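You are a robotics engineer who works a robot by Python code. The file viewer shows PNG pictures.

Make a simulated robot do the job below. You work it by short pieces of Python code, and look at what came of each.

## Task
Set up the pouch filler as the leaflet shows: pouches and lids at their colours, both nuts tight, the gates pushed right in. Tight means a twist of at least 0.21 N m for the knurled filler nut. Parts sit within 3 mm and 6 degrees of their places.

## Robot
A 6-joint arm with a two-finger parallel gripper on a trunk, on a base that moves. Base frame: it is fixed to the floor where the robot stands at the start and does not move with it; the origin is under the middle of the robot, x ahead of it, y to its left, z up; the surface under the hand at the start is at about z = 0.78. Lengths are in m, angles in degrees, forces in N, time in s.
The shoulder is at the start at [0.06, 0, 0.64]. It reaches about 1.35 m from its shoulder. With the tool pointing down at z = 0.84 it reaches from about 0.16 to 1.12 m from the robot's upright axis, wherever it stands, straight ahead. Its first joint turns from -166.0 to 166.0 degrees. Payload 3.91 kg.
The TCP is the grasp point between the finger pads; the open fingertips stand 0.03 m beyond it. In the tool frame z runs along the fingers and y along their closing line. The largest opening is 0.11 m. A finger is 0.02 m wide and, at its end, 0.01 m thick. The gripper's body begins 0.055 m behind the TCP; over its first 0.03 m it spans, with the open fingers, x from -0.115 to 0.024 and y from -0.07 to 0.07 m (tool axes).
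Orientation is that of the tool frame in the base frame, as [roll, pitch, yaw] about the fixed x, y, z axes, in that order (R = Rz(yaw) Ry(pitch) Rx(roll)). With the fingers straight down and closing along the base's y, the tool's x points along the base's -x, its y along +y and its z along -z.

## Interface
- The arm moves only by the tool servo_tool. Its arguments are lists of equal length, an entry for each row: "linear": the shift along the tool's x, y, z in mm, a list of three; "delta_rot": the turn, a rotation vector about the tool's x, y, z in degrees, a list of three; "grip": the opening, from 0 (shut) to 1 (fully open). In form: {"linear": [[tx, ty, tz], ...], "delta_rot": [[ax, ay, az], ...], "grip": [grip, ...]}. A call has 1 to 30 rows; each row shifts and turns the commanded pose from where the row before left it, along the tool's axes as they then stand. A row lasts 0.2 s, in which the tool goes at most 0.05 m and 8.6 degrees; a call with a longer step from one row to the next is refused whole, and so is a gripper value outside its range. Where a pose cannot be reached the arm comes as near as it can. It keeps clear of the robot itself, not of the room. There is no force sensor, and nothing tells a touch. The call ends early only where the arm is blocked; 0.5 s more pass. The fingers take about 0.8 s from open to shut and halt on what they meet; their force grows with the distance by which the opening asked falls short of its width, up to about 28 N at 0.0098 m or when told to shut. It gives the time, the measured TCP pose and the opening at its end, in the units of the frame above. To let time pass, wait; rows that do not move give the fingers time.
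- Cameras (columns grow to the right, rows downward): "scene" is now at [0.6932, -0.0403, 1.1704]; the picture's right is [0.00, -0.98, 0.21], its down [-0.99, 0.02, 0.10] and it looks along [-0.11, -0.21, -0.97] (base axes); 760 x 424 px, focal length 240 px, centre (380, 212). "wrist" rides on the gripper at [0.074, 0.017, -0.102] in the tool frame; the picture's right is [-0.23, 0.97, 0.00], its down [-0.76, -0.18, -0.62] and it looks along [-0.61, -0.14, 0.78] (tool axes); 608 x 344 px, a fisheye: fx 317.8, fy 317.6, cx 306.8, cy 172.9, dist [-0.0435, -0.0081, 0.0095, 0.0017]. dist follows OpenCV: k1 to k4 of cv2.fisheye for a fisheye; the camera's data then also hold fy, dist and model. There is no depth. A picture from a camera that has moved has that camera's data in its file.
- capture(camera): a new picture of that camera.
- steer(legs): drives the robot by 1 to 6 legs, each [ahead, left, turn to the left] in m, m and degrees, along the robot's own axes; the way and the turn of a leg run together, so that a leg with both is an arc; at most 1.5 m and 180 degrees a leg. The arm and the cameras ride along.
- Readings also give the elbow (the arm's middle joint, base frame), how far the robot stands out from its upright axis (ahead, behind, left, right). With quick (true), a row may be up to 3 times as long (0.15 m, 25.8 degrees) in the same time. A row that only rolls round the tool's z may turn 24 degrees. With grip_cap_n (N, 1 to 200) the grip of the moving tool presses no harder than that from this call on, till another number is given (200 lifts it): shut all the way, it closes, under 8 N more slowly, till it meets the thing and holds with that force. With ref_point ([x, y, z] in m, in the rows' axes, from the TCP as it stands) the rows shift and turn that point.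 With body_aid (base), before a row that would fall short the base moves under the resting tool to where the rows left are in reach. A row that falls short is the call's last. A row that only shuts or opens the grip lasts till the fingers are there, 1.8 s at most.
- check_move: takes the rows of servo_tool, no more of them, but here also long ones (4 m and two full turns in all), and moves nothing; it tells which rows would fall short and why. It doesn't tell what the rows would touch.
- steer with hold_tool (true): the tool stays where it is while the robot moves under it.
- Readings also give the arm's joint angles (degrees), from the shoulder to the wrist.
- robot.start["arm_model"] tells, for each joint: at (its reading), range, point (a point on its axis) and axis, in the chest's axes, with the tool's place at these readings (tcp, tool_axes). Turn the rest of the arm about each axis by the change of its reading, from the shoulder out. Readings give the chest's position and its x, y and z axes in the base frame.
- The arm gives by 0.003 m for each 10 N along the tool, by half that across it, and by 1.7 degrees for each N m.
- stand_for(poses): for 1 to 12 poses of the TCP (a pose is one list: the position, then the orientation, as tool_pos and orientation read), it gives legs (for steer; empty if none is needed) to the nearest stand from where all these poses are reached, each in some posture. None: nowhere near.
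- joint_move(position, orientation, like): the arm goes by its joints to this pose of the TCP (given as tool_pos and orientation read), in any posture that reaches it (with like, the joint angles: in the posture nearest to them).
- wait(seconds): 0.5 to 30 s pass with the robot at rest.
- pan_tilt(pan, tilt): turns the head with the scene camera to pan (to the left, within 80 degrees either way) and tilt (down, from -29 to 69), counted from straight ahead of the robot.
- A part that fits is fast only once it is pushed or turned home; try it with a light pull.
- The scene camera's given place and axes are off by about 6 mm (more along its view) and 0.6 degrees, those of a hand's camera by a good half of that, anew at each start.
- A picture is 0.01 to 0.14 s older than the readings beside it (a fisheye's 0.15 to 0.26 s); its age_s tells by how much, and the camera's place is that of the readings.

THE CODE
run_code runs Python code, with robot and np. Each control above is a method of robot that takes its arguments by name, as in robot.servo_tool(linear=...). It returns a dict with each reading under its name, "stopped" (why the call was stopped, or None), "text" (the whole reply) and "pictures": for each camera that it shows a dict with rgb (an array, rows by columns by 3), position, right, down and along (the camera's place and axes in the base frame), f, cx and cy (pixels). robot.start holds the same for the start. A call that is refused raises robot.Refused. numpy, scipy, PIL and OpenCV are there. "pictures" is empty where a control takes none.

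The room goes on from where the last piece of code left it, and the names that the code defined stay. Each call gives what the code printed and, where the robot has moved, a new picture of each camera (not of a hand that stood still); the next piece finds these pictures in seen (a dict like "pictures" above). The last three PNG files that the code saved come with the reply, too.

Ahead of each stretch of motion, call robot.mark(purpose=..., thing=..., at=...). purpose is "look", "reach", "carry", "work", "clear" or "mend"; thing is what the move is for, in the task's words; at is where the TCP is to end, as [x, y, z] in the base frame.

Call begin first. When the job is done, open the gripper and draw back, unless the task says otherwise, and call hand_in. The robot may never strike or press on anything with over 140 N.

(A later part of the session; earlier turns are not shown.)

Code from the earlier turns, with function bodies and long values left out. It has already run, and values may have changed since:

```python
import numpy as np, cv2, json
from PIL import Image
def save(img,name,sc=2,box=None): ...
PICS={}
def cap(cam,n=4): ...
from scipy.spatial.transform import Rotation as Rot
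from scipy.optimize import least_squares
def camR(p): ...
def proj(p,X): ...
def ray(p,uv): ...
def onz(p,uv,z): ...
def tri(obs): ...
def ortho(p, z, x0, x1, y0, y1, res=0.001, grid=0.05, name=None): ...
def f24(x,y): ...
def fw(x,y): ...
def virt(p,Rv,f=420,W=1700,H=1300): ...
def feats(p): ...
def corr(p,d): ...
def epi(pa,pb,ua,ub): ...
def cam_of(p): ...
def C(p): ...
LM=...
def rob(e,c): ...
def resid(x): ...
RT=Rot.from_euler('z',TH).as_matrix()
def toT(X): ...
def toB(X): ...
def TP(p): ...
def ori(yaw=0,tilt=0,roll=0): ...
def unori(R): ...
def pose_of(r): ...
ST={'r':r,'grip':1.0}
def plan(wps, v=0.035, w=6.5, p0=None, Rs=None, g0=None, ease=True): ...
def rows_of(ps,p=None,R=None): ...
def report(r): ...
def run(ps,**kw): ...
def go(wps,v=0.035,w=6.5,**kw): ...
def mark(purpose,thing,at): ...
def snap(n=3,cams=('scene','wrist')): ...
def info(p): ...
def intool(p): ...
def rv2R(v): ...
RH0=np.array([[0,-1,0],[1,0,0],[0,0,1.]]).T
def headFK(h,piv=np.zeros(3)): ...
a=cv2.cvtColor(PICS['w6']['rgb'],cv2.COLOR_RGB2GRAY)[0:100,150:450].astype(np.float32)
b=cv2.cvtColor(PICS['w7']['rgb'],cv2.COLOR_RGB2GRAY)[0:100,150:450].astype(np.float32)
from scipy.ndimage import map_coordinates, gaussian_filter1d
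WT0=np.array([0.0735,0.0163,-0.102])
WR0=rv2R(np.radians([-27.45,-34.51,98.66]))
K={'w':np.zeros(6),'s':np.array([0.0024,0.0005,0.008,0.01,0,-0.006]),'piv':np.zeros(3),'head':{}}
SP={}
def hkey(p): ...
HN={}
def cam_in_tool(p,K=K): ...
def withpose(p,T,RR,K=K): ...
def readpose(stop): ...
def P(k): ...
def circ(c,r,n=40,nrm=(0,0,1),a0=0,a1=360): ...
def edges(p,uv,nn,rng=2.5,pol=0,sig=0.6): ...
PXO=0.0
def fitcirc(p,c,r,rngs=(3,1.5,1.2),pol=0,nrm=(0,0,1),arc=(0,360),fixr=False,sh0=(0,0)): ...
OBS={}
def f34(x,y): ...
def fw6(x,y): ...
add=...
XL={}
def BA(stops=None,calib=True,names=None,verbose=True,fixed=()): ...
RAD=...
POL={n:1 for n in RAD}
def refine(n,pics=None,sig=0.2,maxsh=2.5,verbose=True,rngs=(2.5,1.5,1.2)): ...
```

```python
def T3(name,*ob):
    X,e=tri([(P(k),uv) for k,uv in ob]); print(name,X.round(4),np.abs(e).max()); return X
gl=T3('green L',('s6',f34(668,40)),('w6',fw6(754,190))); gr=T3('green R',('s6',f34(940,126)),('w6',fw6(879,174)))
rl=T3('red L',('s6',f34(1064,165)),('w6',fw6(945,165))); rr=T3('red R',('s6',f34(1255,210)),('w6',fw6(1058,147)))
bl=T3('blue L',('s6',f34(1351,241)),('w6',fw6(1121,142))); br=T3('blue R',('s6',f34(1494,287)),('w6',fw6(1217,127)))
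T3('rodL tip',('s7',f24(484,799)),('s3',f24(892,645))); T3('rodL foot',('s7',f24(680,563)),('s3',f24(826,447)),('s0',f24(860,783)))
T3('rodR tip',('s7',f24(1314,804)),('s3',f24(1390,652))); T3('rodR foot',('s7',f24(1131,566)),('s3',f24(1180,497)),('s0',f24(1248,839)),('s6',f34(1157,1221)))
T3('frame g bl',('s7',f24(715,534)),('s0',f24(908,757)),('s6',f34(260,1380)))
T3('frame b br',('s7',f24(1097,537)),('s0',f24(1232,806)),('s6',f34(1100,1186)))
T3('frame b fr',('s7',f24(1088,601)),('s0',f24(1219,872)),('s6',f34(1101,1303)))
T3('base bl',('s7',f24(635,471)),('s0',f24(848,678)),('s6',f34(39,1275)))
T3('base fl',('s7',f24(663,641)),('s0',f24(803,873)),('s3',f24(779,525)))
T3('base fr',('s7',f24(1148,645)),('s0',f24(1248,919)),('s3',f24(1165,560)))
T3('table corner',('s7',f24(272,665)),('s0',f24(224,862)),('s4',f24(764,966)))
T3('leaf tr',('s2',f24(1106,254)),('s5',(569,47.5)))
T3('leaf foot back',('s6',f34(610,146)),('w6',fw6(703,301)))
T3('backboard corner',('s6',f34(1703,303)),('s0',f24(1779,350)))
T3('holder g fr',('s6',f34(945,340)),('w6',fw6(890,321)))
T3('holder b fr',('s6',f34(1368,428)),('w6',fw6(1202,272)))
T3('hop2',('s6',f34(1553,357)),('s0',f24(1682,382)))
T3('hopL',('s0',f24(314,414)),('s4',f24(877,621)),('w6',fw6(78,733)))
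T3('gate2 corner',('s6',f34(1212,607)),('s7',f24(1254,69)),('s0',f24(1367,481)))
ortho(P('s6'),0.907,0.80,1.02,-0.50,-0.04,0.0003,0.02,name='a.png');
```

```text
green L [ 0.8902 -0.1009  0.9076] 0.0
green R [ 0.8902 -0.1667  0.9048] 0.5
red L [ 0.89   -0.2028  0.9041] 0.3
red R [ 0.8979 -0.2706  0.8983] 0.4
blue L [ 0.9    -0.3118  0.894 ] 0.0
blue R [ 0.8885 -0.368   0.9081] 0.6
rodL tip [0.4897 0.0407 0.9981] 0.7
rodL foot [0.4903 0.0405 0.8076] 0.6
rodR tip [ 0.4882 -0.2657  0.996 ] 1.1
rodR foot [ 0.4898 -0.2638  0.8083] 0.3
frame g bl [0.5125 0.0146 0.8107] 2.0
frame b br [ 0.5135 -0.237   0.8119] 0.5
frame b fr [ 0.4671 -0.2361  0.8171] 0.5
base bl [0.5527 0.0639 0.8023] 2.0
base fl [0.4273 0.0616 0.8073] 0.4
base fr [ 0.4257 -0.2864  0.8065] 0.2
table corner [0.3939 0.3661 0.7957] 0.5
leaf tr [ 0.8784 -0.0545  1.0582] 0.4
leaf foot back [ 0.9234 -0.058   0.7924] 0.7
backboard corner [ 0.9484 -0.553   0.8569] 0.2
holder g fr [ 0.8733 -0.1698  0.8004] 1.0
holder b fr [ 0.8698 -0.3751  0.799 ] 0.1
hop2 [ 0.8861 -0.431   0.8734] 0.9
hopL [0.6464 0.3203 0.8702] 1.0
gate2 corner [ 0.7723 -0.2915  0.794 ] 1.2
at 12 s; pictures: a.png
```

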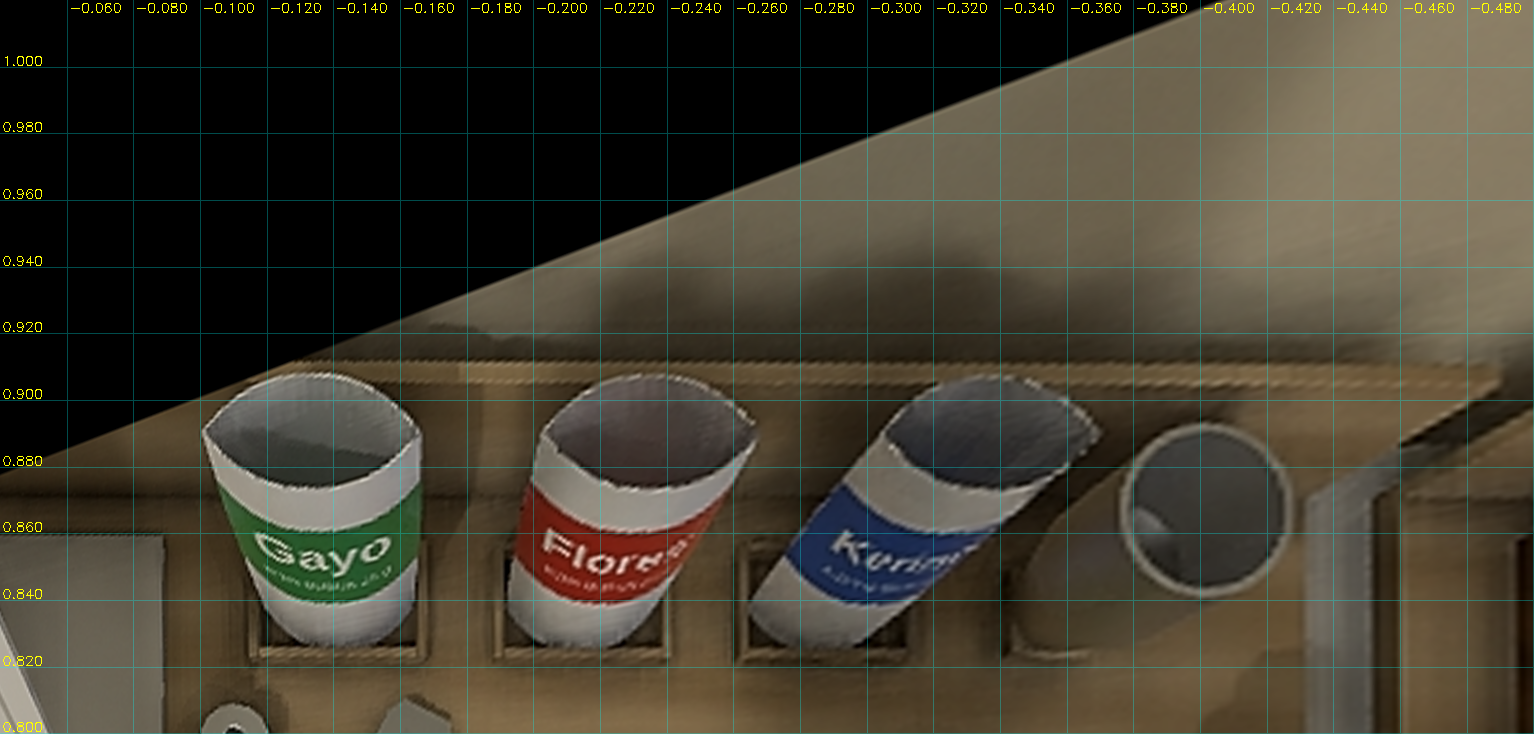

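```python
print('wall at floor',onz(P('s4'),np.array(f24(800,418)),0.0),onz(P('s4'),np.array(f24(800,400)),0.0),onz(P('s4'),np.array(f24(800,390)),0.08))
T3('leaflet top shadow?',('s1',(204,84)),('s4',f24(745,0)))
save(PICS['s4']['rgb'],'a.png',8,(270,130,390,220))
AM=robot.start['arm_model']; CH=np.array([0.061,0.0005,0.6396]); CA=np.array([[1.0,0,-0.0026],[0,1,0.0001],[0.0026,-0.0001,1.0]]).T
JI=[0,1,3,4,5,6]
def FK(q):
    R=np.eye(3); t=np.zeros(3); fr=[]
    for j,qq in zip(JI,q):
        ax=np.array(AM['axis'][j]); ax/=np.linalg.norm(ax); pt=np.array(AM['point'][j]); Rj=rv2R(ax*np.radians(qq-AM['at'][j]))
        t=t+R@(pt-Rj@pt); R=R@Rj; fr.append((R,t))
    W=lambda i,x: toT(CH+CA@(fr[i][0]@np.array(x)+fr[i][1]))
    pts=dict(sh=W(0,AM['point'][1]),el=W(1,AM['point'][3]),f0=W(2,np.array(AM['point'][4])-0.16*np.array(AM['axis'][4])),wr=W(3,AM['point'][5]),fl=W(4,AM['point'][6]))
    return W(5,AM['tcp']),RT.T@CA@R@np.array(AM['tool_axes']).T,pts
def IK(p,R,q0):
    q=np.array(q0,float)
    def e(q):
        pp,RR,_=FK(q); return np.concatenate([pp-p,0.3*Rot.from_matrix(RR@R.T).as_rotvec()])
    for it in range(12):
        e0=e(q)
        if np.linalg.norm(e0)<2e-4: break
        J=np.array([(e(q+d)-e0)/0.01 for d in np.eye(6)*0.01]).T
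        q=q-np.clip(np.linalg.solve(J.T@J+1e-9*np.eye(6),J.T@e0),-20,20)
    return q,np.linalg.norm(e(q))
def curq(): return [ST['r']['joint angles'][j] for j in JI]
print(FK(curq())[0],FK(curq())[2])
ZT=0.790
def boxpts(c,h,R=np.eye(3),st=0.008):
    g=[np.linspace(-x,x,max(2,int(np.ceil(2*x/st))+1)) for x in h]; G=np.stack(np.meshgrid(*g,indexing='ij'),-1).reshape(-1,3)
    G=G[(np.abs(np.abs(G)-h)<1e-9).any(1)]; return np.array(c)+G@R.T
def handpts(g,head=None):
    w=g*0.055; t,R=headFK(head or ST['r']['head pan, tilt'])
    H={'fing':np.vstack([boxpts([0,s_*(w+0.005),0.015],[0.01,0.005,0.015],st=0.005) for s_ in(1,-1)]+[boxpts([0,s_*(w+0.0075),-0.0275],[0.01,0.0075,0.0275],st=0.005) for s_ in(1,-1)]),
       'body':np.vstack([boxpts([0,0,-0.07],[0.024,0.07,0.015]),boxpts([0,0,-0.125],[0.04,0.07,0.04])]),
       'head':boxpts(t+R@[0,0,-0.04],[0.034,0.0165,0.032],R),
       'wcam':boxpts(WT0+WR0@[0,0,-0.012],[0.021,0.021,0.014],WR0)}
    return H
def sd(o,X):
    if o[0]=='box':
        q=np.abs((X-o[1])@o[3])-o[2]; return np.linalg.norm(np.maximum(q,0),axis=-1)+np.minimum(q.max(-1),0)
    q=np.stack([np.hypot(X[:,0]-o[1],X[:,1]-o[2])-o[3],np.abs(X[:,2]-(o[4]+o[5])/2)-(o[5]-o[4])/2],-1)
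    return np.linalg.norm(np.maximum(q,0),axis=-1)+np.minimum(q.max(-1),0)
def B(a0,a1,b0,b1,z0,z1): return ('box',np.array([a0+a1,b0+b1,z0+z1])/2,np.abs(np.array([a1-a0,b1-b0,z1-z0]))/2,np.eye(3))
def Cy(a,b,r,z0,z1): return ('cyl',a,b,r,z0,z1)
la=np.arctan2(0.8784-0.728,1.0582-0.792)
OB={'table':B(0.39,0.95,-0.555,0.37,0.74,ZT),'wall':B(0.975,1.2,-2,2,0,2),'backboard':B(0.935,0.95,-0.555,0.37,ZT,0.858),
'leaflet':('box',np.array([0.8035,0.155,0.925]),np.array([0.003,0.21,0.154]),Rot.from_euler('y',la).as_matrix()),
'base':B(0.425,0.553,-0.289,0.064,ZT,0.816),'rodL':Cy(0.49,0.0405,0.0035,ZT,0.999),'rodR':Cy(0.4895,-0.2645,0.0035,ZT,0.999),
'pG':B(0.873,0.908,-0.1665,-0.1005,ZT,0.907),'pR':B(0.873,0.908,-0.2675,-0.2015,ZT,0.907),'pB':B(0.873,0.908,-0.3705,-0.3045,ZT,0.907),
'spacerL':Cy(0.4592,0.2877,0.011,ZT,0.933),'spacerR':Cy(0.529,-0.4665,0.011,ZT,0.933),
'hopL':Cy(0.6464,0.3203,0.03,ZT,0.872),'hopR':Cy(0.7734,-0.493,0.03,ZT,0.872),'hop2':Cy(0.8861,-0.431,0.03,ZT,0.872),
'spoutA':B(0.603,0.658,0.085,0.139,ZT,0.84),'spoutB':B(0.523,0.578,0.193,0.247,ZT,0.84),'spoutC':B(0.43,0.485,-0.47,-0.416,ZT,0.84),
'rail':B(0.595,0.655,-0.285,0.058,ZT,0.827),'plate':B(0.685,0.735,-0.436,-0.094,ZT,0.811),
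'nut':Cy(0.4649,0.104,0.015,ZT,0.807),'nut2':Cy(0.8322,-0.0908,0.015,ZT,0.807),
'lidR':Cy(0.6723,0.2218,0.032,ZT,0.82),'house':B(0.72,0.95,-0.9,-0.60,ZT,1.12),'table2':B(0.39,0.95,-1.5,-0.57,0.74,0.85)}
HELD={'pts':None}
def clear(ps,skip=(),thr=0.03,arm=True):
    res={}; q=curq(); prev=(ST['p'],ST['R'],ST['grip']); cache={}
    for i,(p,R,g) in enumerate(ps):
        n=int(np.ceil(max(np.linalg.norm(p-prev[0])/0.012,1)))
        gk=round(g,2)
        if gk not in cache: cache[gk]=handpts(g)
        H=dict(cache[gk])
        if HELD['pts'] is not None: H['held']=HELD['pts']
        parts=[]
        for t in np.arange(1,n+1)/n:
            pp=prev[0]+(p-prev[0])*t; RR=prev[1]@rv2R(Rot.from_matrix(prev[1].T@R).as_rotvec()*t)
            parts+=[(k,pp+X@RR.T,0) for k,X in H.items()]
        if arm:
            q,er=IK(p,R,q); a=FK(q)[2]; tt=np.linspace(0,1,30)[:,None]
            if er>0.002: print('row',i,'IK err',er)
            parts+=[('upper',a['sh']+(a['el']-a['sh'])*tt,0.07),('fore',a['f0']+(a['wr']-a['f0'])*tt,0.055),('elbow',a['el'][None],0.08),('wrist',a['wr']+(a['fl']-a['wr'])*tt,0.055)]
        for on,o in OB.items():
            if on in skip: continue
            for k,X,rr in parts:
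                d=sd(o,X).min()-rr
                if d<res.get((k,on),(thr,))[0]: res[k,on]=(d,i)
        prev=(p,R,g)
    print('rows',len(ps),'endq',np.round(q),'; '.join('%s-%s %.0f@%d'%(k[0],k[1],v[0]*1000,v[1]) for k,v in sorted(res.items(),key=lambda kv:kv[1][0])))
def oriL(yaw,lean): return ori(yaw,-lean)   # lean>0: the hand leans toward its head side
Rb=oriL(90,10)
ps=plan([([0.875,-0.3375,1.0],Rb,0.55),([0.891,-0.3375+0.003,0.913],Rb,0.55)]); clear(ps)
L,D,G=rows_of(ps); print(robot.check_move(linear=L,delta_rot=D,grip=G)['text'])
```

```text
wall at floor [0.91721664 0.99396565 0.        ] [0.9605411  1.00730913 0.        ] [0.96473126 0.9588044  0.08      ]
leaflet top shadow? [0.8546 0.345  1.0538] 38.0
[ 0.59538267 -0.11248212  1.14317584] {'sh': array([0.05727045, 0.01571632, 0.64030416]), 'el': array([0.07203721, 0.01225697, 1.23468402]), 'f0': array([0.08100433, 0.01005917, 1.28245762]), 'wr': array([ 0.59467543, -0.1123546 ,  1.34817725]), 'fl': array([ 0.59491137, -0.11239913,  1.27817678])}
rows 19 endq [  36.   31.   65.   -9.   81. -109.] fing-pB 9@17; body-wall 14@18; head-pR 22@18; fing-backboard 24@18; wrist-wall 29@18; fore-wall 29@18
every row is in reach
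at 12 s; pictures: scene, wrist, a.png
```

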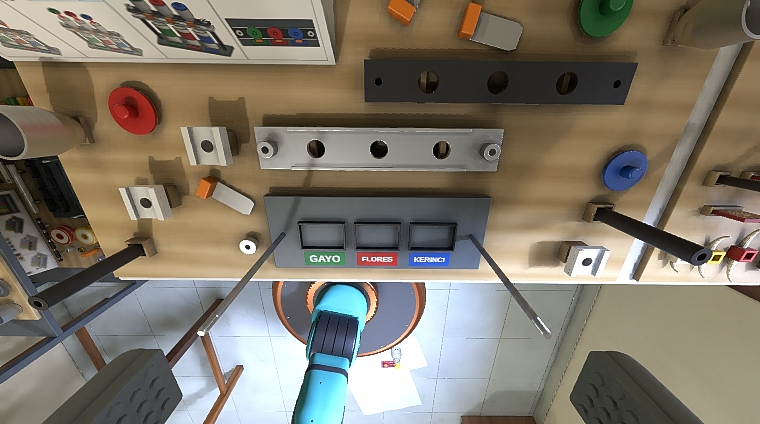

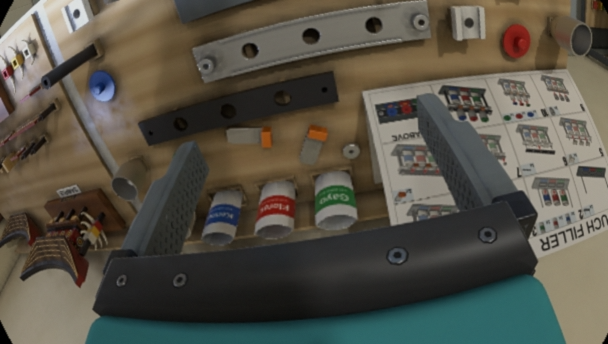

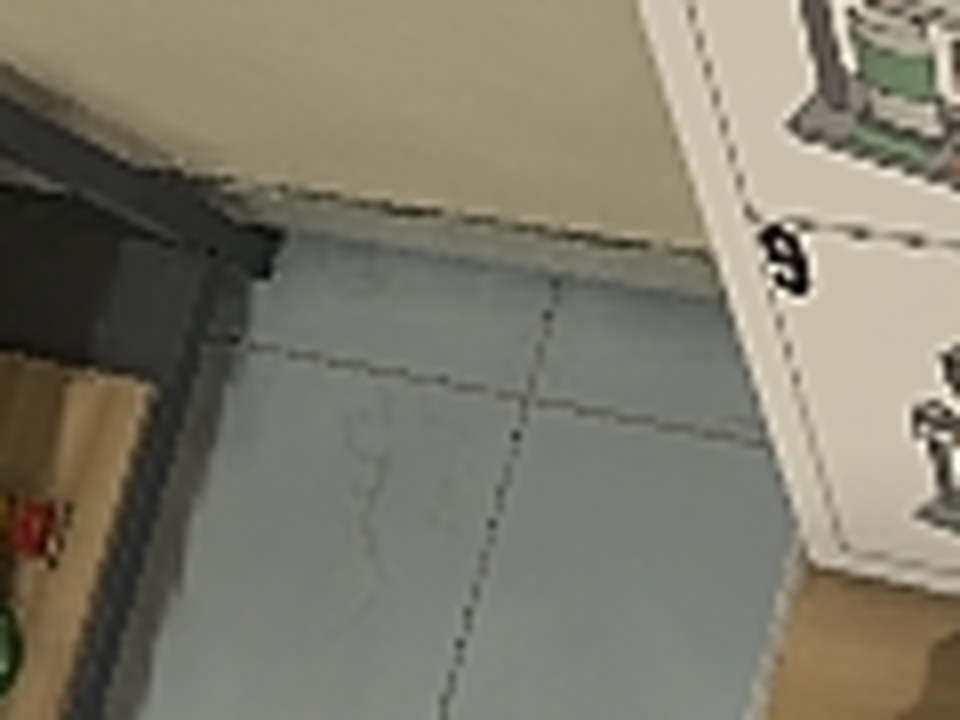

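```python
print(onz(P('s4'),np.array([339.0,164.8]),0.0),onz(P('s4'),np.array([339.0,158.0]),0.07))
def PT(k): return withpose(PICS[k],np.zeros(3),np.eye(3))
def onplane(p,uv,n,d):
    r_=ray(p,np.array(uv,float)); n=np.array(n,float); t=(d-p['position']@n)/(r_@n); return p['position']+r_*t[...,None]
w=PT('w7')
for nm,uv in dict(blackL=fw(213,245),blackL2=fw(300,422),blackR=fw(1546,105),blackR2=fw(1492,255),tealL=fw(130,5),tealL2=fw(205,185),tealR=fw(1568,5),tealR2=fw(1545,70),midedge=fw(900,305),tealedge=fw(900,72)).items():
    print(nm,onplane(w,uv,[1,0,0],0.024).round(4))
print('tipL',onplane(w,fw(572,748),[0,0,1],0.03).round(4),onplane(w,fw(527,750),[0,0,1],0.03).round(4),'tipR',onplane(w,fw(1240,604),[0,0,1],0.03).round(4),onplane(w,fw(1198,520),[0,0,1],0.03).round(4))
s_=PT('s7')
for uv in [f24(387,840),f24(439,950),f24(1418,843),f24(1368,955)]: print(onplane(s_,uv,[0,0,1],0.03).round(4))
print(tri([(w,fw(572,748)),(s_,f24(439,950))]),tri([(w,fw(1240,604)),(s_,f24(1368,955))]),tri([(w,fw(1198,520)),(s_,f24(1418,843))]))
```

```text
[0.97536764 0.97089591 0.        ] [0.99539416 0.93577268 0.07      ]
blackL [ 0.024   0.0515 -0.0759]
blackL2 [ 0.024   0.052  -0.0588]
blackR [ 0.024  -0.0539 -0.0755]
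blackR2 [ 0.024  -0.0548 -0.0577]
tealL [ 0.024   0.0504 -0.0942]
tealL2 [ 0.024   0.05   -0.0804]
tealR [ 0.024  -0.0523 -0.0859]
tealR2 [ 0.024  -0.052  -0.0791]
midedge [ 0.024   0.005  -0.0584]
tealedge [ 0.024   0.005  -0.0772]
tipL [0.0089 0.0546 0.03  ] [0.008  0.0623 0.03  ] tipR [ 0.0076 -0.0589  0.03  ] [-0.0113 -0.0588  0.03  ]
[-0.0108  0.054   0.03  ]
[0.0076 0.0538 0.03  ]
[-0.0111 -0.0577  0.03  ]
[ 0.0077 -0.0578  0.03  ]
(array([0.0086049 , 0.0546671 , 0.03058233]), [[-0.1, -0.1], [-0.3, 0.0]]) (array([ 0.00789846, -0.05834892,  0.02992225]), [[0.6, -0.6], [1.9, 0.7]]) (array([-0.0109276 , -0.05825909,  0.02992742]), [[0.6, -0.6], [2.4, 0.6]])
at 12 s; pictures: none, as the robot has not moved
```

```python
def handpts(g,head=None):
    w=g*0.055; t,R=headFK(head or ST['r']['head pan, tilt'])
    H={'fing':np.vstack([boxpts([0,s_*(w+0.005),0.015],[0.01,0.005,0.015],st=0.005) for s_ in(1,-1)]+[boxpts([0,s_*(w+0.0075),-0.033],[0.011,0.0075,0.033],st=0.005) for s_ in(1,-1)]),
       'body':np.vstack([boxpts([0,0,-0.07],[0.024,0.055,0.015]),boxpts([0,0,-0.125],[0.035,0.055,0.04])]),
       'head':boxpts(t+R@[0,0,-0.04],[0.034,0.0165,0.032],R),
       'wcam':boxpts(WT0+WR0@[0,0,-0.012],[0.021,0.021,0.014],WR0)}
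    return H
mark('reach','blue pouch',[0.891,-0.336,0.913])
ps=plan([([0.885,-0.326,0.975],Rb,0.55)]); clear(ps)
r=run(ps); print(r['stands out']); snap()
```

```text
rows 15 endq [  35.   30.   60.   -9.   86. -110.] 
t=15.6 tcp [ 0.8848 -0.3274  0.9763] ypr [90.1 -9.8  0.2] err_mm [-0.2 -1.4  1.3] w 0.0604 J [35.3, 29.3, 0.0, 60.3, -9.3, 86.9, -110.3] 
[0.842, 0.305, 0.305, 0.618]
pics ['s8', 'w8']
at 16 s; pictures: scene, wrist
```

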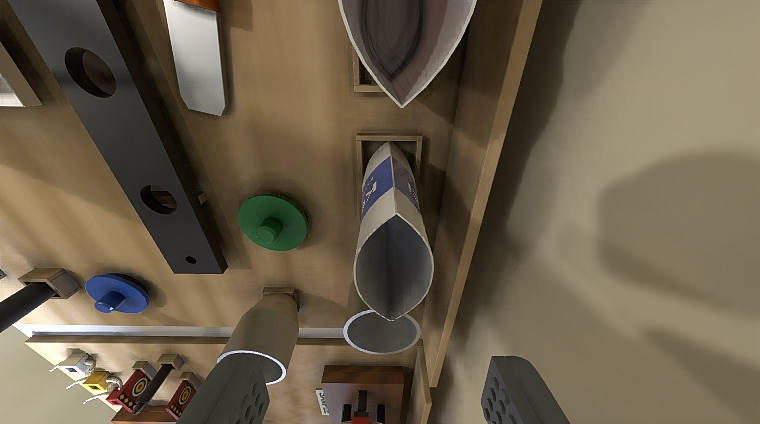

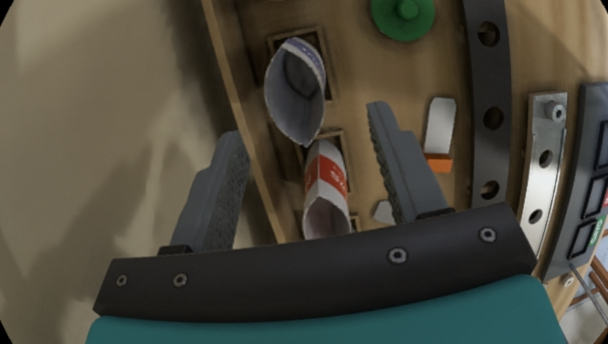

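```python
def crop(p,c,h,S=600,ov=(),gam=1.0,tick=None):
    if isinstance(p,str): p=P(p)
    c=np.asarray(c,float)
    if len(c)==3: c=proj(p,c)
    hx,hy=(h,h) if np.isscalar(h) else h
    x0,y0=int(round(c[0]-hx)),int(round(c[1]-hy)); sc=S/(2*hx); Sy=int(round(2*hy*sc))
    Mx=np.float32([[sc,0,-x0*sc],[0,sc,-y0*sc]])
    im=cv2.warpAffine(p['rgb'],Mx,(S,Sy),flags=cv2.INTER_CUBIC)
    if gam!=1: im=(255*(im/255.)**gam).astype(np.uint8)
    im=np.ascontiguousarray(im)
    for j,X in enumerate(ov):
        X=np.asarray(X,float).reshape(-1,np.shape(X)[-1]); uv=proj(p,X) if X.shape[1]==3 else X
        col=[(255,0,0),(0,255,0),(0,255,255),(255,0,255),(255,255,0)][j%5]
        for u in (uv-[x0,y0])*sc:
            if np.all(np.abs(u)<5000): cv2.circle(im,(int(u[0]*8),int(u[1]*8)),8 if len(uv)>3 else 20,col,-1,cv2.LINE_AA,3)
    tk=tick or (5 if hx<=20 else 10 if hx<=45 else 20 if hx<=100 else 50)
    for x in range((x0//tk+1)*tk,x0+2*hx,tk):
        u=int((x-x0)*sc); cv2.line(im,(u,0),(u,8),(255,255,0),1); cv2.putText(im,str(x),(u-12,20),0,0.38,(255,255,0),1)
    for y in range((y0//tk+1)*tk,y0+2*hy,tk):
        u=int((y-y0)*sc); cv2.line(im,(0,u),(8,u),(255,255,0),1); cv2.putText(im,str(y),(10,u+4),0,0.38,(255,255,0),1)
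    return im
def mont(ims,name='a.png',cols=None):
    cols=cols or len(ims); H=max(i.shape[0] for i in ims); W=max(i.shape[1] for i in ims); rows=int(np.ceil(len(ims)/cols))
    o=np.zeros((rows*(H+4),cols*(W+4),3),np.uint8)
    for j,i in enumerate(ims): y,x=divmod(j,cols); o[y*(H+4):y*(H+4)+i.shape[0],x*(W+4):x*(W+4)+i.shape[1]]=i
    Image.fromarray(o).save(name)
def visible(k,n,m=8):
    p=P(k); uv=proj(p,XL[n]); h,w=p['rgb'].shape[:2]
    return (XL[n]-p['position'])@p['along']>0.02 and m<uv[0]<w-m and m<uv[1]<h-m
RAD.update(plateh1=0.013,plateh2=0.013,plateh3=0.013,railh1=0.0123,railh2=0.0123,railh3=0.0123); OBS.pop('hopR',None)
for n in ['plateR','plateh3','plateh2']: refine(n,['s8'],maxsh=4,rngs=(4,2,1.2))
for n in ['plateh3','plateh2','plateh1','railh3','railh2','railR']: refine(n,['w8'],maxsh=4,rngs=(4,2,1.2))
E,byp=BA()
mont([crop('s8',(393,255),(70,75),600),crop('w8',(297,92),(56,60),600),crop('s8',(400,95),(30,32),600)],'a.png')
```

```text
plateR s8 -1.5,-0.4 r4.6 e0.07
plateh3 s8 -1.4,-0.6 r13.3 e0.11
plateh2 s8 -2.5,-0.9 r13.5 e0.05
plateh3 w8 1.2,1.8 r13.2 e0.06
plateh2 w8 1.2,2.2 r13.2 e0.09
plateh1 w8 0.9,1.6 r13.1 e0.09
railh3 w8 1.1,2.2 r12.3 e0.06
railh2 w8 1.1,2.0 r12.3 e0.09
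railR w8 1.1,2.1 r4.5 e0.06
w [ 0.96 -2.92 -2.13] [ 0.16 -0.13 -0.02] sd [0.9 1.3 1.3] s [ 0.75 -0.74 16.98] [ 0.57 -0.03 -0.38] sd [0.7 0.4 0.6] piv [-0.7 -0.4 -0.1]
{'s0': 0.1, 's2': 0.23, 's3': 0.15, 's4': 0.25, 's5': 0.11, 's6': 0.17, 's7': 0.11, 's8': 0.1, 'w1': 0.26, 'w6': 0.22, 'w8': 0.15}
stop 0 [-0.1 -0.3 -0.2] [ 0.02  0.01 -0.02]
stop 6 [0.3 0.2 0. ] [ 0.04 -0.03  0.02]
stop 7 [-0.3  0.   0.5] [-0.02  0.03  0.01]
stop 8 [ 0.   0.  -0.3] [-0.04 -0.02 -0.02]
at 16 s; pictures: a.png
```

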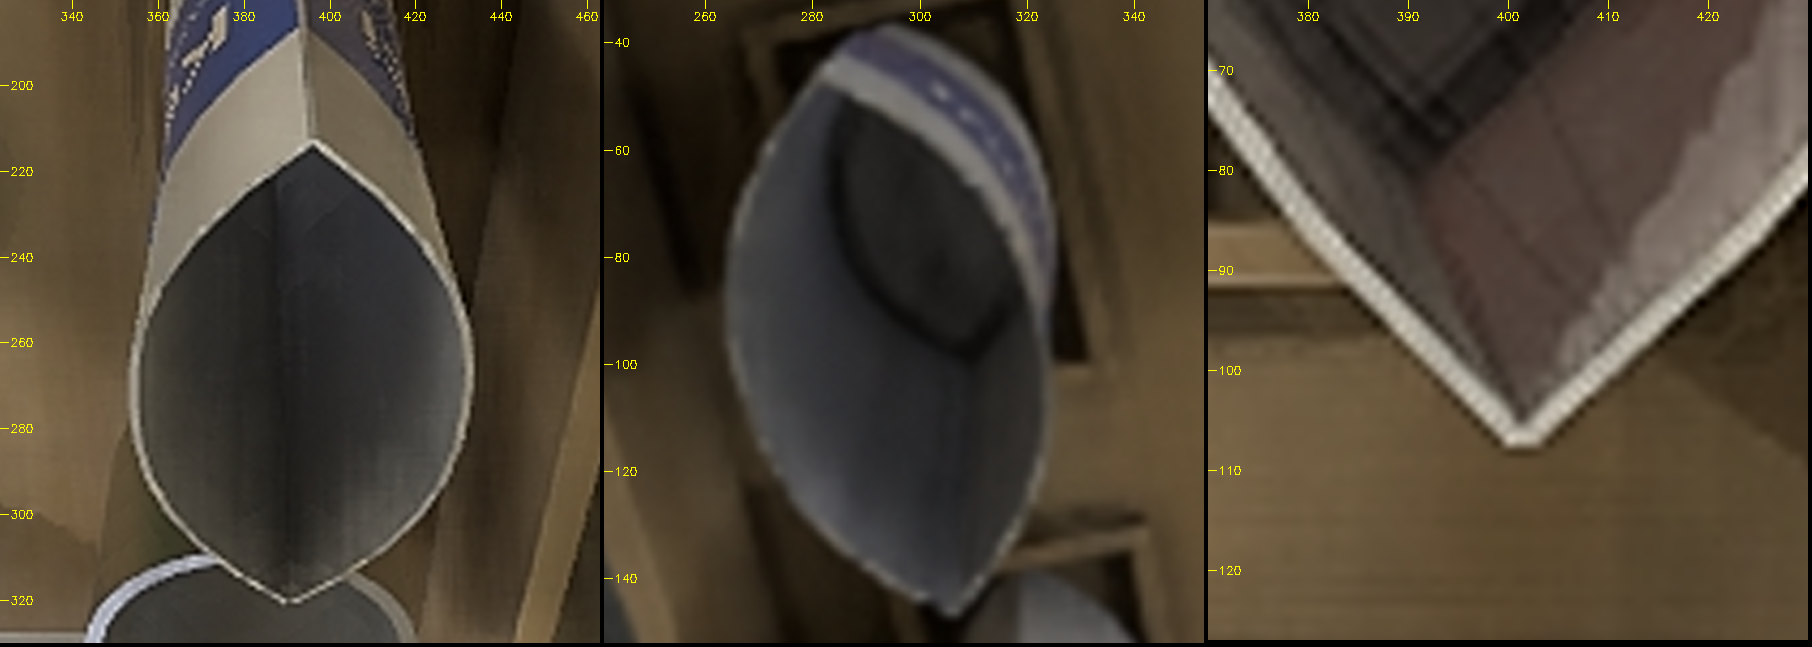

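```python
bl=T3('blue L',('s8',(396.2,212.8)),('w8',(305.8,147)),('s6',f34(1351,241))); br=T3('blue R',('s8',(390.6,320.8)),('w8',(281,47)),('s6',f34(1494,287)))
rr=T3('red R',('s8',(401.4,107.6)),('s6',f34(1255,210)),('w8',(318,195)))
zt=(bl[2]+br[2])/2
print('sides',onz(P('s8'),np.array([[353.3,270],[433.3,266]]),zt).round(4))
print('s6 tips',onz(P('s6'),np.array([f34(668,40),f34(940,126),f34(1064,165),f34(1255,210),f34(1351,241),f34(1494,287)]),zt).round(4))
mont([crop('s8',(250,380),(36,36),450),crop('s8',(505,380),(36,36),450),crop('w8',(232,150),(36,36),450),crop('w8',(380,120),(36,36),450)],'a.png')
```

```text
blue L [ 0.8932 -0.3064  0.9031] 0.6
blue R [ 0.8927 -0.3728  0.9026] 0.5
red R [ 0.8934 -0.2688  0.9032] 2.9
sides [[ 0.8752 -0.3362  0.9028]
 [ 0.9103 -0.3333  0.9028]]
s6 tips [[ 0.8933 -0.0993  0.9028]
 [ 0.8916 -0.1658  0.9028]
 [ 0.8908 -0.2022  0.9028]
 [ 0.8946 -0.2679  0.9028]
 [ 0.8937 -0.3066  0.9028]
 [ 0.8922 -0.373   0.9028]]
at 16 s; pictures: a.png
```

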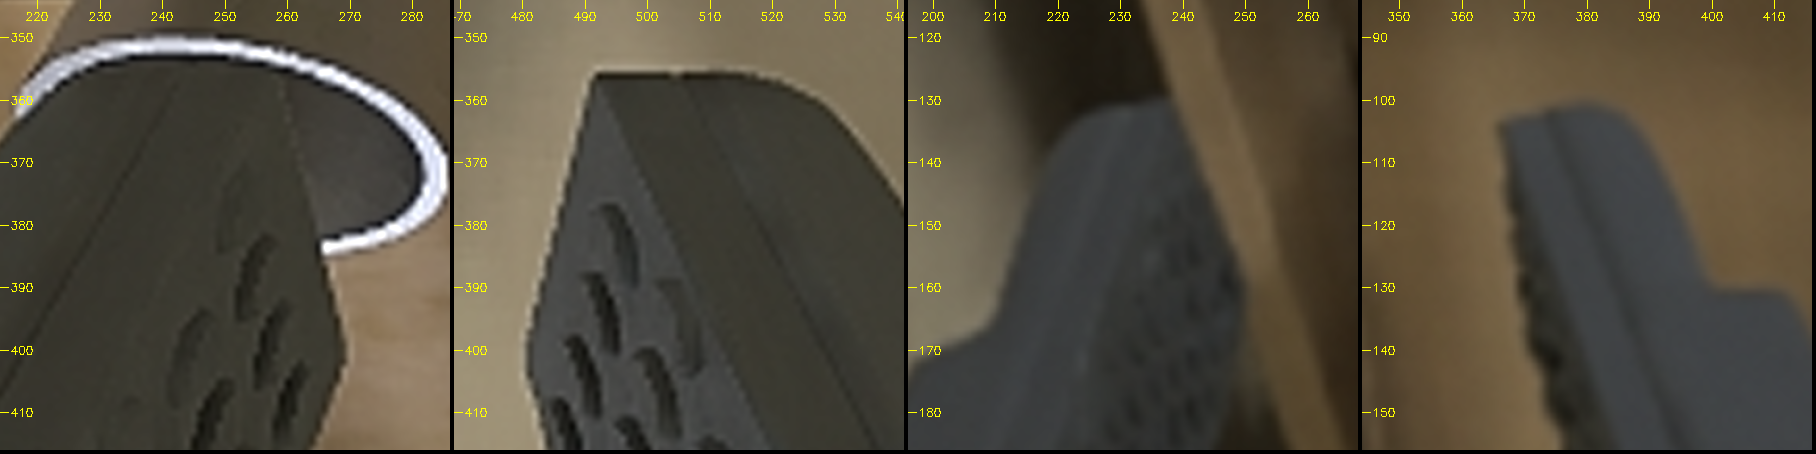

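```python
FO=[('s8',(491.5,355.8),-1,-1,0.0604),('s8',(480.7,401.5),1,-1,0.0604),('s8',(269.7,400.5),1,1,0.0604),('w8',(238.3,129.7),1,-1,0.0604),('w8',(250.5,160),-1,-1,0.0604),('w8',(365.7,103.2),1,1,0.0604),
('s7',f24(387,840),-1,1,0.1097),('s7',f24(439,950),1,1,0.1097),('s7',f24(1418,843),-1,-1,0.1097),('s7',f24(1368,955),1,-1,0.1097),('w7',fw(572,748),1,1,0.1097),('w7',fw(1240,604),1,-1,0.1097),('w7',fw(1198,520),-1,-1,0.1097)]
K['f']=np.array([0.0095,0.0005,0.030]); K['in']=np.zeros(6)
for k,p in PICS.items():
    if k[0]=='s': p['cx']=380; p['cy']=212
def withpose(p,T,RR,K=K):
    t,R=cam_in_tool(p,K); q=dict(p); q['position']=T+RR@t; q['right'],q['down'],q['along']=(RR@R).T
    if cam_of(p)=='scene': i=K['in'][:3]; q['cx']=379.5+i[0]*100; q['cy']=211.5+i[1]*100; q['f']=239.6*(1+i[2])
    else: i=K['in'][3:]; q['cx']=306.8+i[0]*100; q['cy']=172.9+i[1]*100; q['f']=317.8*(1+i[2]); q['fy']=317.6*(1+i[2])
    return q
def camR(p):
    return np.array([p['right'],p['down'],p['along']],float).T
for p in PICS.values():
    u,_,vt=np.linalg.svd(camR(p)); p['right'],p['down'],p['along']=(u@vt).T
def TP(p):
    q=dict(p)
    for k in ('position','right','down','along'): q[k]=toT(p[k])
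    u,_,vt=np.linalg.svd(camR(q)); q['right'],q['down'],q['along']=(u@vt).T
    return q
from scipy.sparse import csr_matrix
def BA(stops=None,calib=True,names=None,verbose=True,fixed=(),nfev=12):
    names=[n for n in (names or OBS) if len(OBS[n])>=2 or n in fixed]
    pics=sorted({k for n in names for k in OBS[n]})
    for k in pics: P(k)
    if stops is None: stops=sorted({PICS[k]['stop'] for k in pics})
    RP={s_:readpose(s_) for s_ in stops}
    hks=sorted({hkey(PICS[k]) for k in pics if k[0]=='s'}) if calib else []
    free=[n for n in names if n not in fixed]
    for n in free:
        if n not in XL: XL[n]=tri([(P(k),o[0]) for k,o in OBS[n].items()])[0]
    x0=[]
    if calib: x0+=[K['w'],K['s'],K['piv'],K['f'],K['in']]+[K['head'].get(h,np.zeros(2))*0.01 for h in hks]
    nc=sum(len(x) for x in x0)
    x0+=[np.concatenate([SP[s_][0]-RP[s_][0],Rot.from_matrix(SP[s_][1]@RP[s_][1].T).as_rotvec()]) for s_ in stops]+[XL[n] for n in free]
    x0=np.concatenate(x0); ns=len(stops); nl=len(free)
    byp={k:[n for n in names if k in OBS[n]] for k in pics}
    UV={k:np.array([OBS[n][k][0] for n in byp[k]]) for k in pics}; SG={k:np.array([OBS[n][k][1] for n in byp[k]])[:,None] for k in pics}
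    si={s_:i for i,s_ in enumerate(stops)}; li={n:i for i,n in enumerate(free)}
    rs=np.array([si.get(PICS[k]['stop'],-1) for k in pics for n in byp[k] for _ in (0,1)]); rl=np.array([li.get(n,-1) for k in pics for n in byp[k] for _ in (0,1)])
    def unpack(x):
        i=0; KK=K; pri=[]
        if calib:
            KK={'w':x[:6],'s':x[6:12],'piv':x[12:15],'f':x[15:18],'in':x[18:24],'head':dict(K['head'])}; i=24
            pri+=[x[:3]/0.003,x[3:6]/0.006,x[6:9]/[0.005,0.005,0.015],x[9:12]/0.01,x[12:15]/0.0015,(x[15:18]-[0.0095,0.0005,0.030])/[0.0007,0.001,0.0005],x[18:24]/[0.005,0.005,0.002,0.007,0.007,0.002]]
            for h in hks: KK['head'][h]=x[i:i+2]*100; pri.append(x[i:i+2]*100/0.07); i+=2
            for k,uv,sx,sy,w in FO:
                pri.append(rob((proj(withpose(PICS[k],np.zeros(3),np.eye(3),KK),np.array([sx*KK['f'][0],sy*(w/2+KK['f'][1]),KK['f'][2]]))-uv)/0.8,2))
        S=dict(SP)
        for s_ in stops:
            S[s_]=(RP[s_][0]+x[i:i+3],rv2R(x[i+3:i+6])@RP[s_][1]); i+=6
        X=dict(XL)
        for n in free: X[n]=x[i:i+3]; i+=3
        return KK,S,X,pri
    sw=np.tile([1/0.0006]*3+[1/0.0012]*3,ns)
    def f(x,raw=False):
        KK,S,X,pri=unpack(x); out=[]; E={}
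        for k in pics:
            e=proj(withpose(PICS[k],*S[PICS[k]['stop']],KK),np.array([X[n] for n in byp[k]]))-UV[k]; E[k]=e
            out.append(rob(e/SG[k],2.5).ravel())
        return E if raw else np.concatenate(out+[x[nc:nc+6*ns]*sw]+pri)
    def jac(x):
        f0=f(x); J=np.zeros((len(f0),len(x))); h=1e-6; m=len(rs); ar=np.arange(m)
        for i in range(nc): d=x.copy(); d[i]+=h; J[:,i]=(f(d)-f0)/h
        for j in range(6):
            d=x.copy(); d[nc+j:nc+6*ns:6]+=h; g=((f(d)-f0)/h)[:m]; J[ar[rs>=0],nc+6*rs[rs>=0]+j]=g[rs>=0]
        J[m+np.arange(6*ns),nc+np.arange(6*ns)]=sw
        for j in range(3 if nl else 0):
            d=x.copy(); d[nc+6*ns+j::3]+=h; g=((f(d)-f0)/h)[:m]; J[ar[rl>=0],nc+6*ns+3*rl[rl>=0]+j]=g[rl>=0]
        return J
    so=least_squares(f,x0,jac=jac,x_scale=0.001,max_nfev=nfev*3)
    KK,S,X,_=unpack(so.x); K.update(KK); SP.update(S); XL.update(X); E=f(so.x,True)
    if verbose:
        if calib:
            sd_=np.sqrt(np.diag(np.linalg.inv(so.jac.T@so.jac)))
            print('w',(K['w'][:3]*1000).round(2),np.degrees(K['w'][3:]).round(2),'sd',(sd_[:3]*1000).round(1),'s',(K['s'][:3]*1000).round(2),np.degrees(K['s'][3:]).round(2),'sd',(sd_[6:9]*1000).round(1),'piv',(K['piv']*1000).round(1),'f',(K['f']*1000).round(1),'in',(K['in']*100).round(2))
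        print({k:round(float(np.sqrt((e**2).mean())),2) for k,e in E.items() if PICS[k]['stop'] in stops[-5:]})
        for s_ in stops[-3:]:
            c=[p['cmd'] for p in PICS.values() if p['stop']==s_ and 'cmd' in p]
            print('stop',s_,'vs read',((SP[s_][0]-RP[s_][0])*1000).round(1),np.degrees(Rot.from_matrix(SP[s_][1]@RP[s_][1].T).as_rotvec()).round(2),*(['vs cmd',((SP[s_][0]-c[0][0])*1000).round(1),np.degrees(Rot.from_matrix(SP[s_][1]@c[0][1].T).as_rotvec()).round(2)] if c else []))
    return E,byp
E,byp=BA()
for k,uv,sx,sy,w in FO: print(k,(proj(PT(k),np.array([sx*K['f'][0],sy*(w/2+K['f'][1]),K['f'][2]]))-uv).round(1),end=' ')
print()
bl=T3('blue L',('s8',(396.2,212.8)),('w8',(305.8,147)),('s6',f34(1351,241))); br=T3('blue R',('s8',(390.6,320.8)),('w8',(281,47)),('s6',f34(1494,287)))
for n in ['railL','railR','plateL','plateR','nut2','basebr']: print(n,XL[n].round(4))
```

```text
w [ 2.05 -3.84 -1.64] [ 0.09 -0.13 -0.01] sd [0.3 0.5 0.8] s [-0.05 -0.63 17.12] [ 0.6  -0.04 -0.32] sd [0.9 0.6 0.7] piv [-0.1  0.1  0.2] f [ 9.8  0.9 29.9] in [-0.31  0.07  0.02  0.18  0.36 -0.08]
{'s0': 0.1, 's2': 0.23, 's3': 0.15, 's4': 0.25, 's5': 0.1, 's6': 0.18, 's7': 0.12, 's8': 0.14, 'w1': 0.26, 'w6': 0.23, 'w8': 0.16}
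stop 6 vs read [ 0.2 -0.1  0.2] [ 0.02 -0.02  0.02] vs cmd [-0.3 -2.4  0.8] [ 0.03 -0.04  0.19]
stop 7 vs read [-0.4 -0.3  0.5] [-0.04  0.03  0.02] vs cmd [-0.7 -2.9  0.8] [-0.03 -0.01  0.17]
stop 8 vs read [ 0.1  0.7 -0.5] [-0.02 -0.03 -0.07] vs cmd [-0.1 -1.3  1. ] [ 0.16  0.24 -0.01]
s8 [ 2.4 -3.9] s8 [ 1.1 -1.1] s8 [-1.8 -1.1] w8 [-0.5 -0.3] w8 [0.2 1.2] w8 [ 0.1 -0.1] s7 [-0.   0.5] s7 [0.5 3.4] s7 [-2.1  1.4] s7 [-3.2  3.2] w7 [-0.2  0.8] w7 [ 0.3 -1.8] w7 [ 0.9 -0.2] 
blue L [ 0.8923 -0.3062  0.9028] 0.7
blue R [ 0.8917 -0.3725  0.9024] 0.4
railL [0.6247 0.0397 0.8277]
railR [ 0.6242 -0.2646  0.8278]
plateL [ 0.709  -0.1115  0.8115]
plateR [ 0.7084 -0.4154  0.8119]
nut2 [ 0.8316 -0.0895  0.8057]
basebr [ 0.551  -0.2879  0.8029]
at 16 s; pictures: none, as the robot has not moved
```

```python
BIAS=np.array([-0.0003,-0.0014,0.0009])
ST['p']=ST['p']+BIAS   # re-zero my record of the commanded pose
for p in PICS.values():
    if 'cmd' in p: p['cmd']=(p['cmd'][0]+BIAS,p['cmd'][1])
def grip(g,cap=None):
    kw={} if cap is None else dict(grip_cap_n=cap)
    return run([(ST['p'],ST['R'],g)],**kw)
tg=np.array([0.892,-0.3362,0.910])
ps=plan([(tg+[0,0.002,0.03],Rb,0.5),(tg,Rb,0.5,0.02)],v=0.025); clear(ps)
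run(ps); grip(0,14)
mark('carry','blue pouch',[0.4895,-0.197,0.925])
go([(tg+[0,0,0.03],Rb,0,0.015),(tg+[-0.02,0.005,0.06],Rb,0,0.03)])
snap()
ortho(P('s7'),0.815,0.41,0.57,-0.30,0.08,0.00022,0.02,name='a.png');
```

```text
rows 5 endq [  36.   31.   65.   -9.   80. -109.] fing-pB 9@2; head-pR 19@4; fing-backboard 21@4; wrist-wall 28@1; fore-wall 28@1; body-wall 28@1
t=17.1 tcp [ 0.8909 -0.3349  0.9074] ypr [90.  -9.8 -0.2] err_mm [-1.1  1.3 -2.6] w 0.055 J [35.7, 29.9, 0.0, 66.4, -9.2, 79.8, -109.5] 
t=18.5 tcp [ 0.8911 -0.3353  0.9078] ypr [90.1 -9.9  0.2] err_mm [-0.9  0.9 -2.2] w 0.0361 J [35.7, 30.0, 0.0, 66.2, -9.5, 80.1, -109.5] 
t=20.0 tcp [ 0.8714 -0.3297  0.9681] ypr [90.1 -9.9  0.2] err_mm [-0.6  1.5 -1.9] w 0.0361 J [35.8, 27.8, 0.0, 63.7, -9.4, 84.9, -110.4] 
pics ['s9', 'w9']
at 20 s; pictures: scene, wrist, a.png
```

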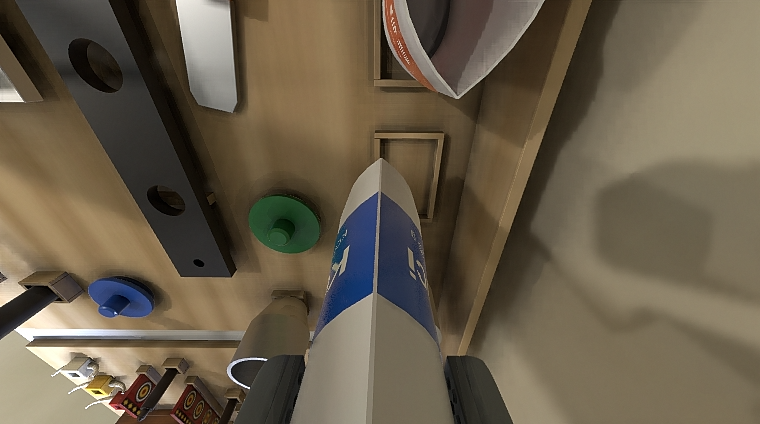

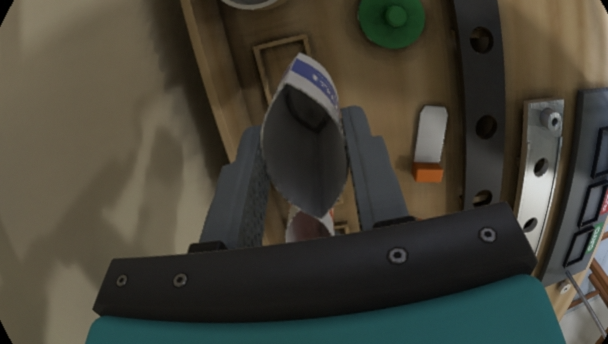

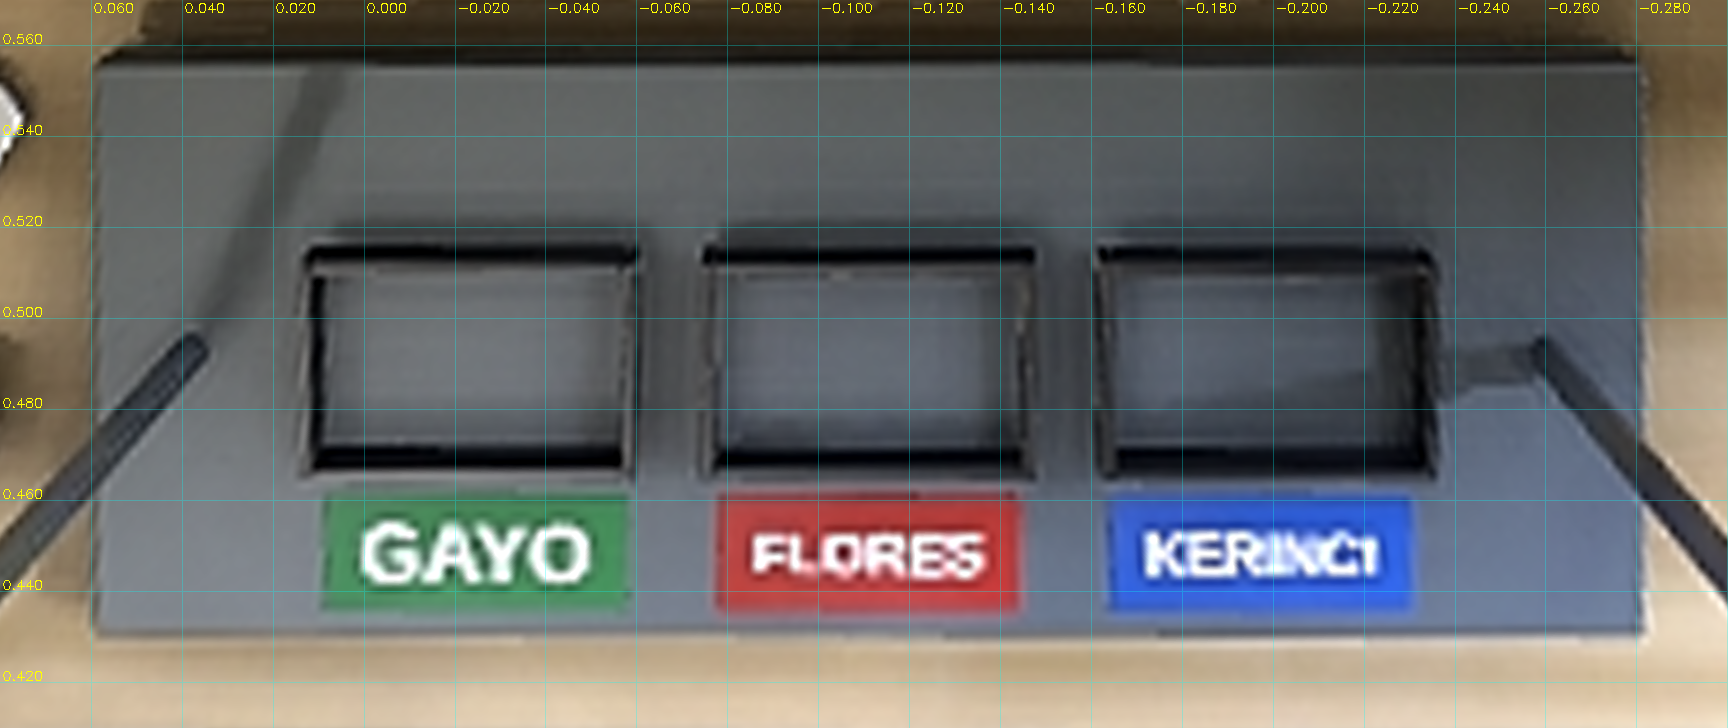

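```python
mont([crop('s9',(385,170),(50,50),600),crop('w9',(303,140),(90,90),600),crop('s8',(390,160),(40,40),600)],'a.png')
for n in ['plateR','plateh3','plateh2']: refine(n,['s9'],maxsh=4,rngs=(4,2,1.2))
for n in ['plateh3','plateh2','railh3','railh2','railR']: refine(n,['w9'],maxsh=4,rngs=(4,2,1.2))
E,byp=BA()
```

```text
plateR s9 -0.5,0.5 r4.6 e0.08
plateh3 s9 -0.9,0.7 r13.3 e0.09
plateh2 s9 -2.0,0.2 r13.4 e0.10
plateh3 w9 0.8,1.2 r13.2 e0.11
plateh2 w9 0.8,1.3 r13.1 e0.08
railh3 w9 0.6,1.0 r12.2 e0.06
railh2 w9 0.8,0.6 r12.1 e0.06
railR w9 0.7,1.1 r4.5 e0.07
w [ 2.11 -3.98 -1.82] [ 0.07 -0.15 -0.04] sd [0.3 0.5 0.8] s [-0.14 -0.68 16.82] [ 0.6  -0.03 -0.34] sd [0.9 0.6 0.7] piv [-0.2 -0.1  0.3] f [ 9.9  1.  29.9] in [-0.29 -0.03  0.06  0.21  0.3  -0.02]
{'s0': 0.1, 's2': 0.23, 's3': 0.15, 's4': 0.26, 's5': 0.11, 's6': 0.18, 's7': 0.12, 's8': 0.07, 's9': 0.2, 'w1': 0.27, 'w6': 0.24, 'w8': 0.14, 'w9': 0.28}
stop 7 vs read [-0.5 -0.2  0.5] [-0.04  0.04  0.02] vs cmd [-0.5 -1.4 -0. ] [-0.03  0.    0.17]
stop 8 vs read [ 0.2  0.8 -0. ] [ 0.01 -0.   -0.07] vs cmd [0.4 0.1 0.6] [ 0.18  0.26 -0.02]
stop 9 vs read [-0.1 -0.1 -0.5] [-0.04 -0.03 -0.02] vs cmd [-1.3  0.7 -1.4] [-0.01  0.16  0.03]
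at 20 s; pictures: a.png
```

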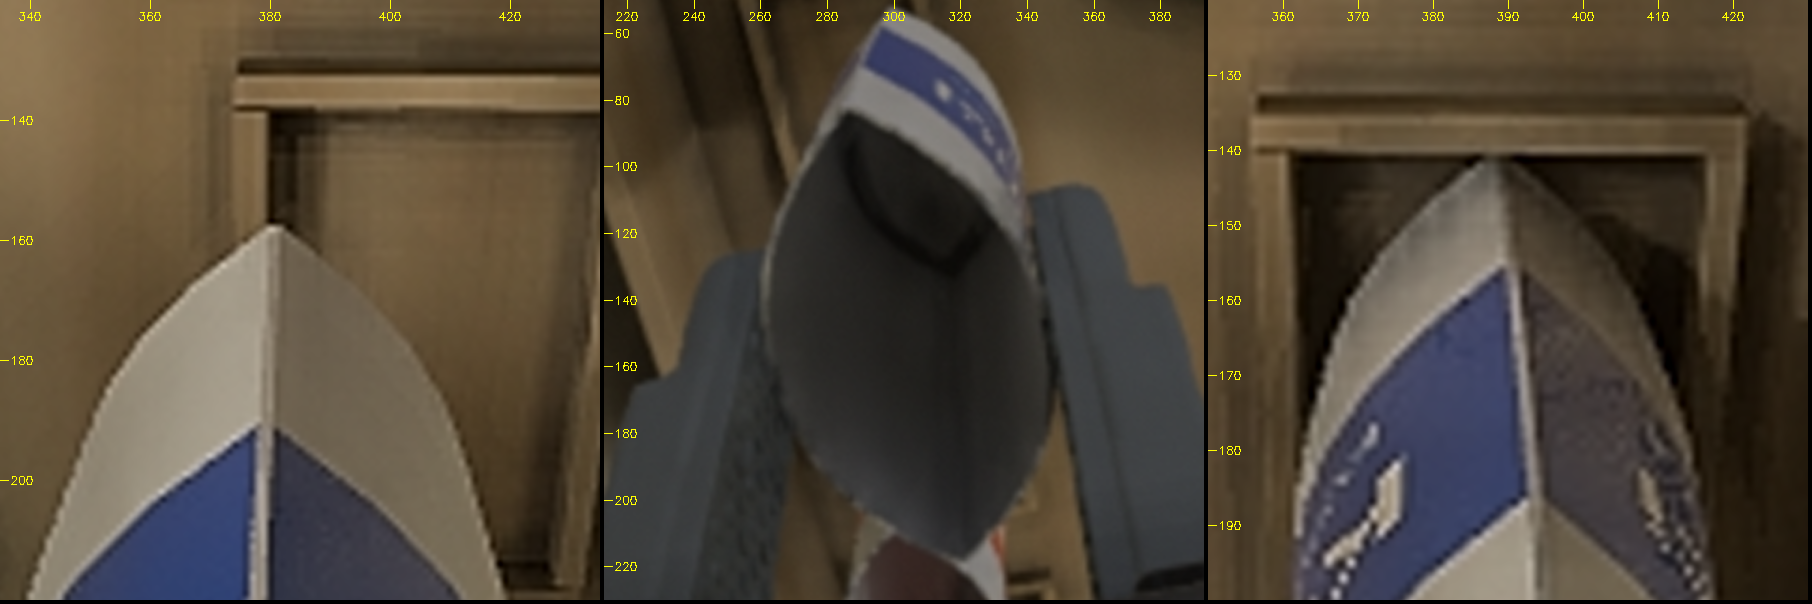

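```python
print('foot in rack',onz(P('s8'),np.array([388.3,140.8]),ZT).round(4),' holder inner',onz(P('s8'),np.array([[361.5,140.3],[416,140.5]]),0.80).round(4))
print('holder s9',onz(P('s9'),np.array([[380,138.5],[437,138.5],[427.5,217]]),0.80).round(4))
tcp,Rr=SP[9]; dz=tcp[2]-0.9078
print('tcp',tcp.round(4),'lift',dz)
print('top tips',(onz(P('w9'),np.array([[285.5,82],[321.5,219]]),0.9026+dz)-tcp).round(4))
print('foot L',(onz(P('s9'),np.array([381,157.5]),ZT+dz)-tcp).round(4),'foot R',(onz(P('w9'),np.array([300,52.5]),ZT+dz)-tcp).round(4))
print('inner foot L',(onz(P('w9'),np.array([318,133]),ZT+0.003+dz)-tcp).round(4))
```

```text
foot in rack [ 0.8922 -0.309   0.79  ]  holder inner [[ 0.8719 -0.3061  0.8   ]
 [ 0.9125 -0.306   0.8   ]]
holder s9 [[ 0.8717 -0.3063  0.8   ]
 [ 0.912  -0.3061  0.8   ]
 [ 0.9126 -0.3721  0.8   ]]
tcp [ 0.8707 -0.3305  0.9686] lift 0.06075323753697781
top tips [[-0.0009 -0.0364 -0.0052]
 [-0.0013  0.0286 -0.0052]]
foot L [ 0.0016  0.0275 -0.1178] foot R [ 0.0008 -0.0348 -0.1178]
inner foot L [ 0.0013  0.0286 -0.1148]
at 20 s; pictures: none, as the robot has not moved
```

```python
OB.pop('pB')
def hold(X): HELD['pts']=(X-ST['p'])@ST['R']
hold(boxpts(ST['p']+[0,-0.0036,-0.0615],[0.018,0.033,0.0565]))
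tg=np.array([0.4875,-0.1954,0.943])
ps=plan([([0.80,-0.30,0.985],Rb,0),([0.55,-0.205,0.985],Rb,0),(tg,Rb,0,0.025)]); clear(ps)
clear(plan([(tg-[0,0,0.021],Rb,0.5)],p0=tg),arm=False) if 0 else None
run(ps); snap(); print(ST['r']['stands out'])
```

```text
rows 15 endq [  37.  -12.  116.  -10.   73. -110.] held-base 9@14; held-pR 25@1; held-rodR 26@12
t=23.4 tcp [ 0.4872 -0.1942  0.9457] ypr [ 90.3 -10.    0.2] err_mm [-0.3  1.2  2.7] w 0.0001 J [37.0, -12.3, 0.0, 115.6, -9.8, 73.1, -109.8] 
pics ['s10', 'w10']
[0.499, 0.305, 0.305, 0.387]
at 23 s; pictures: scene, wrist
```

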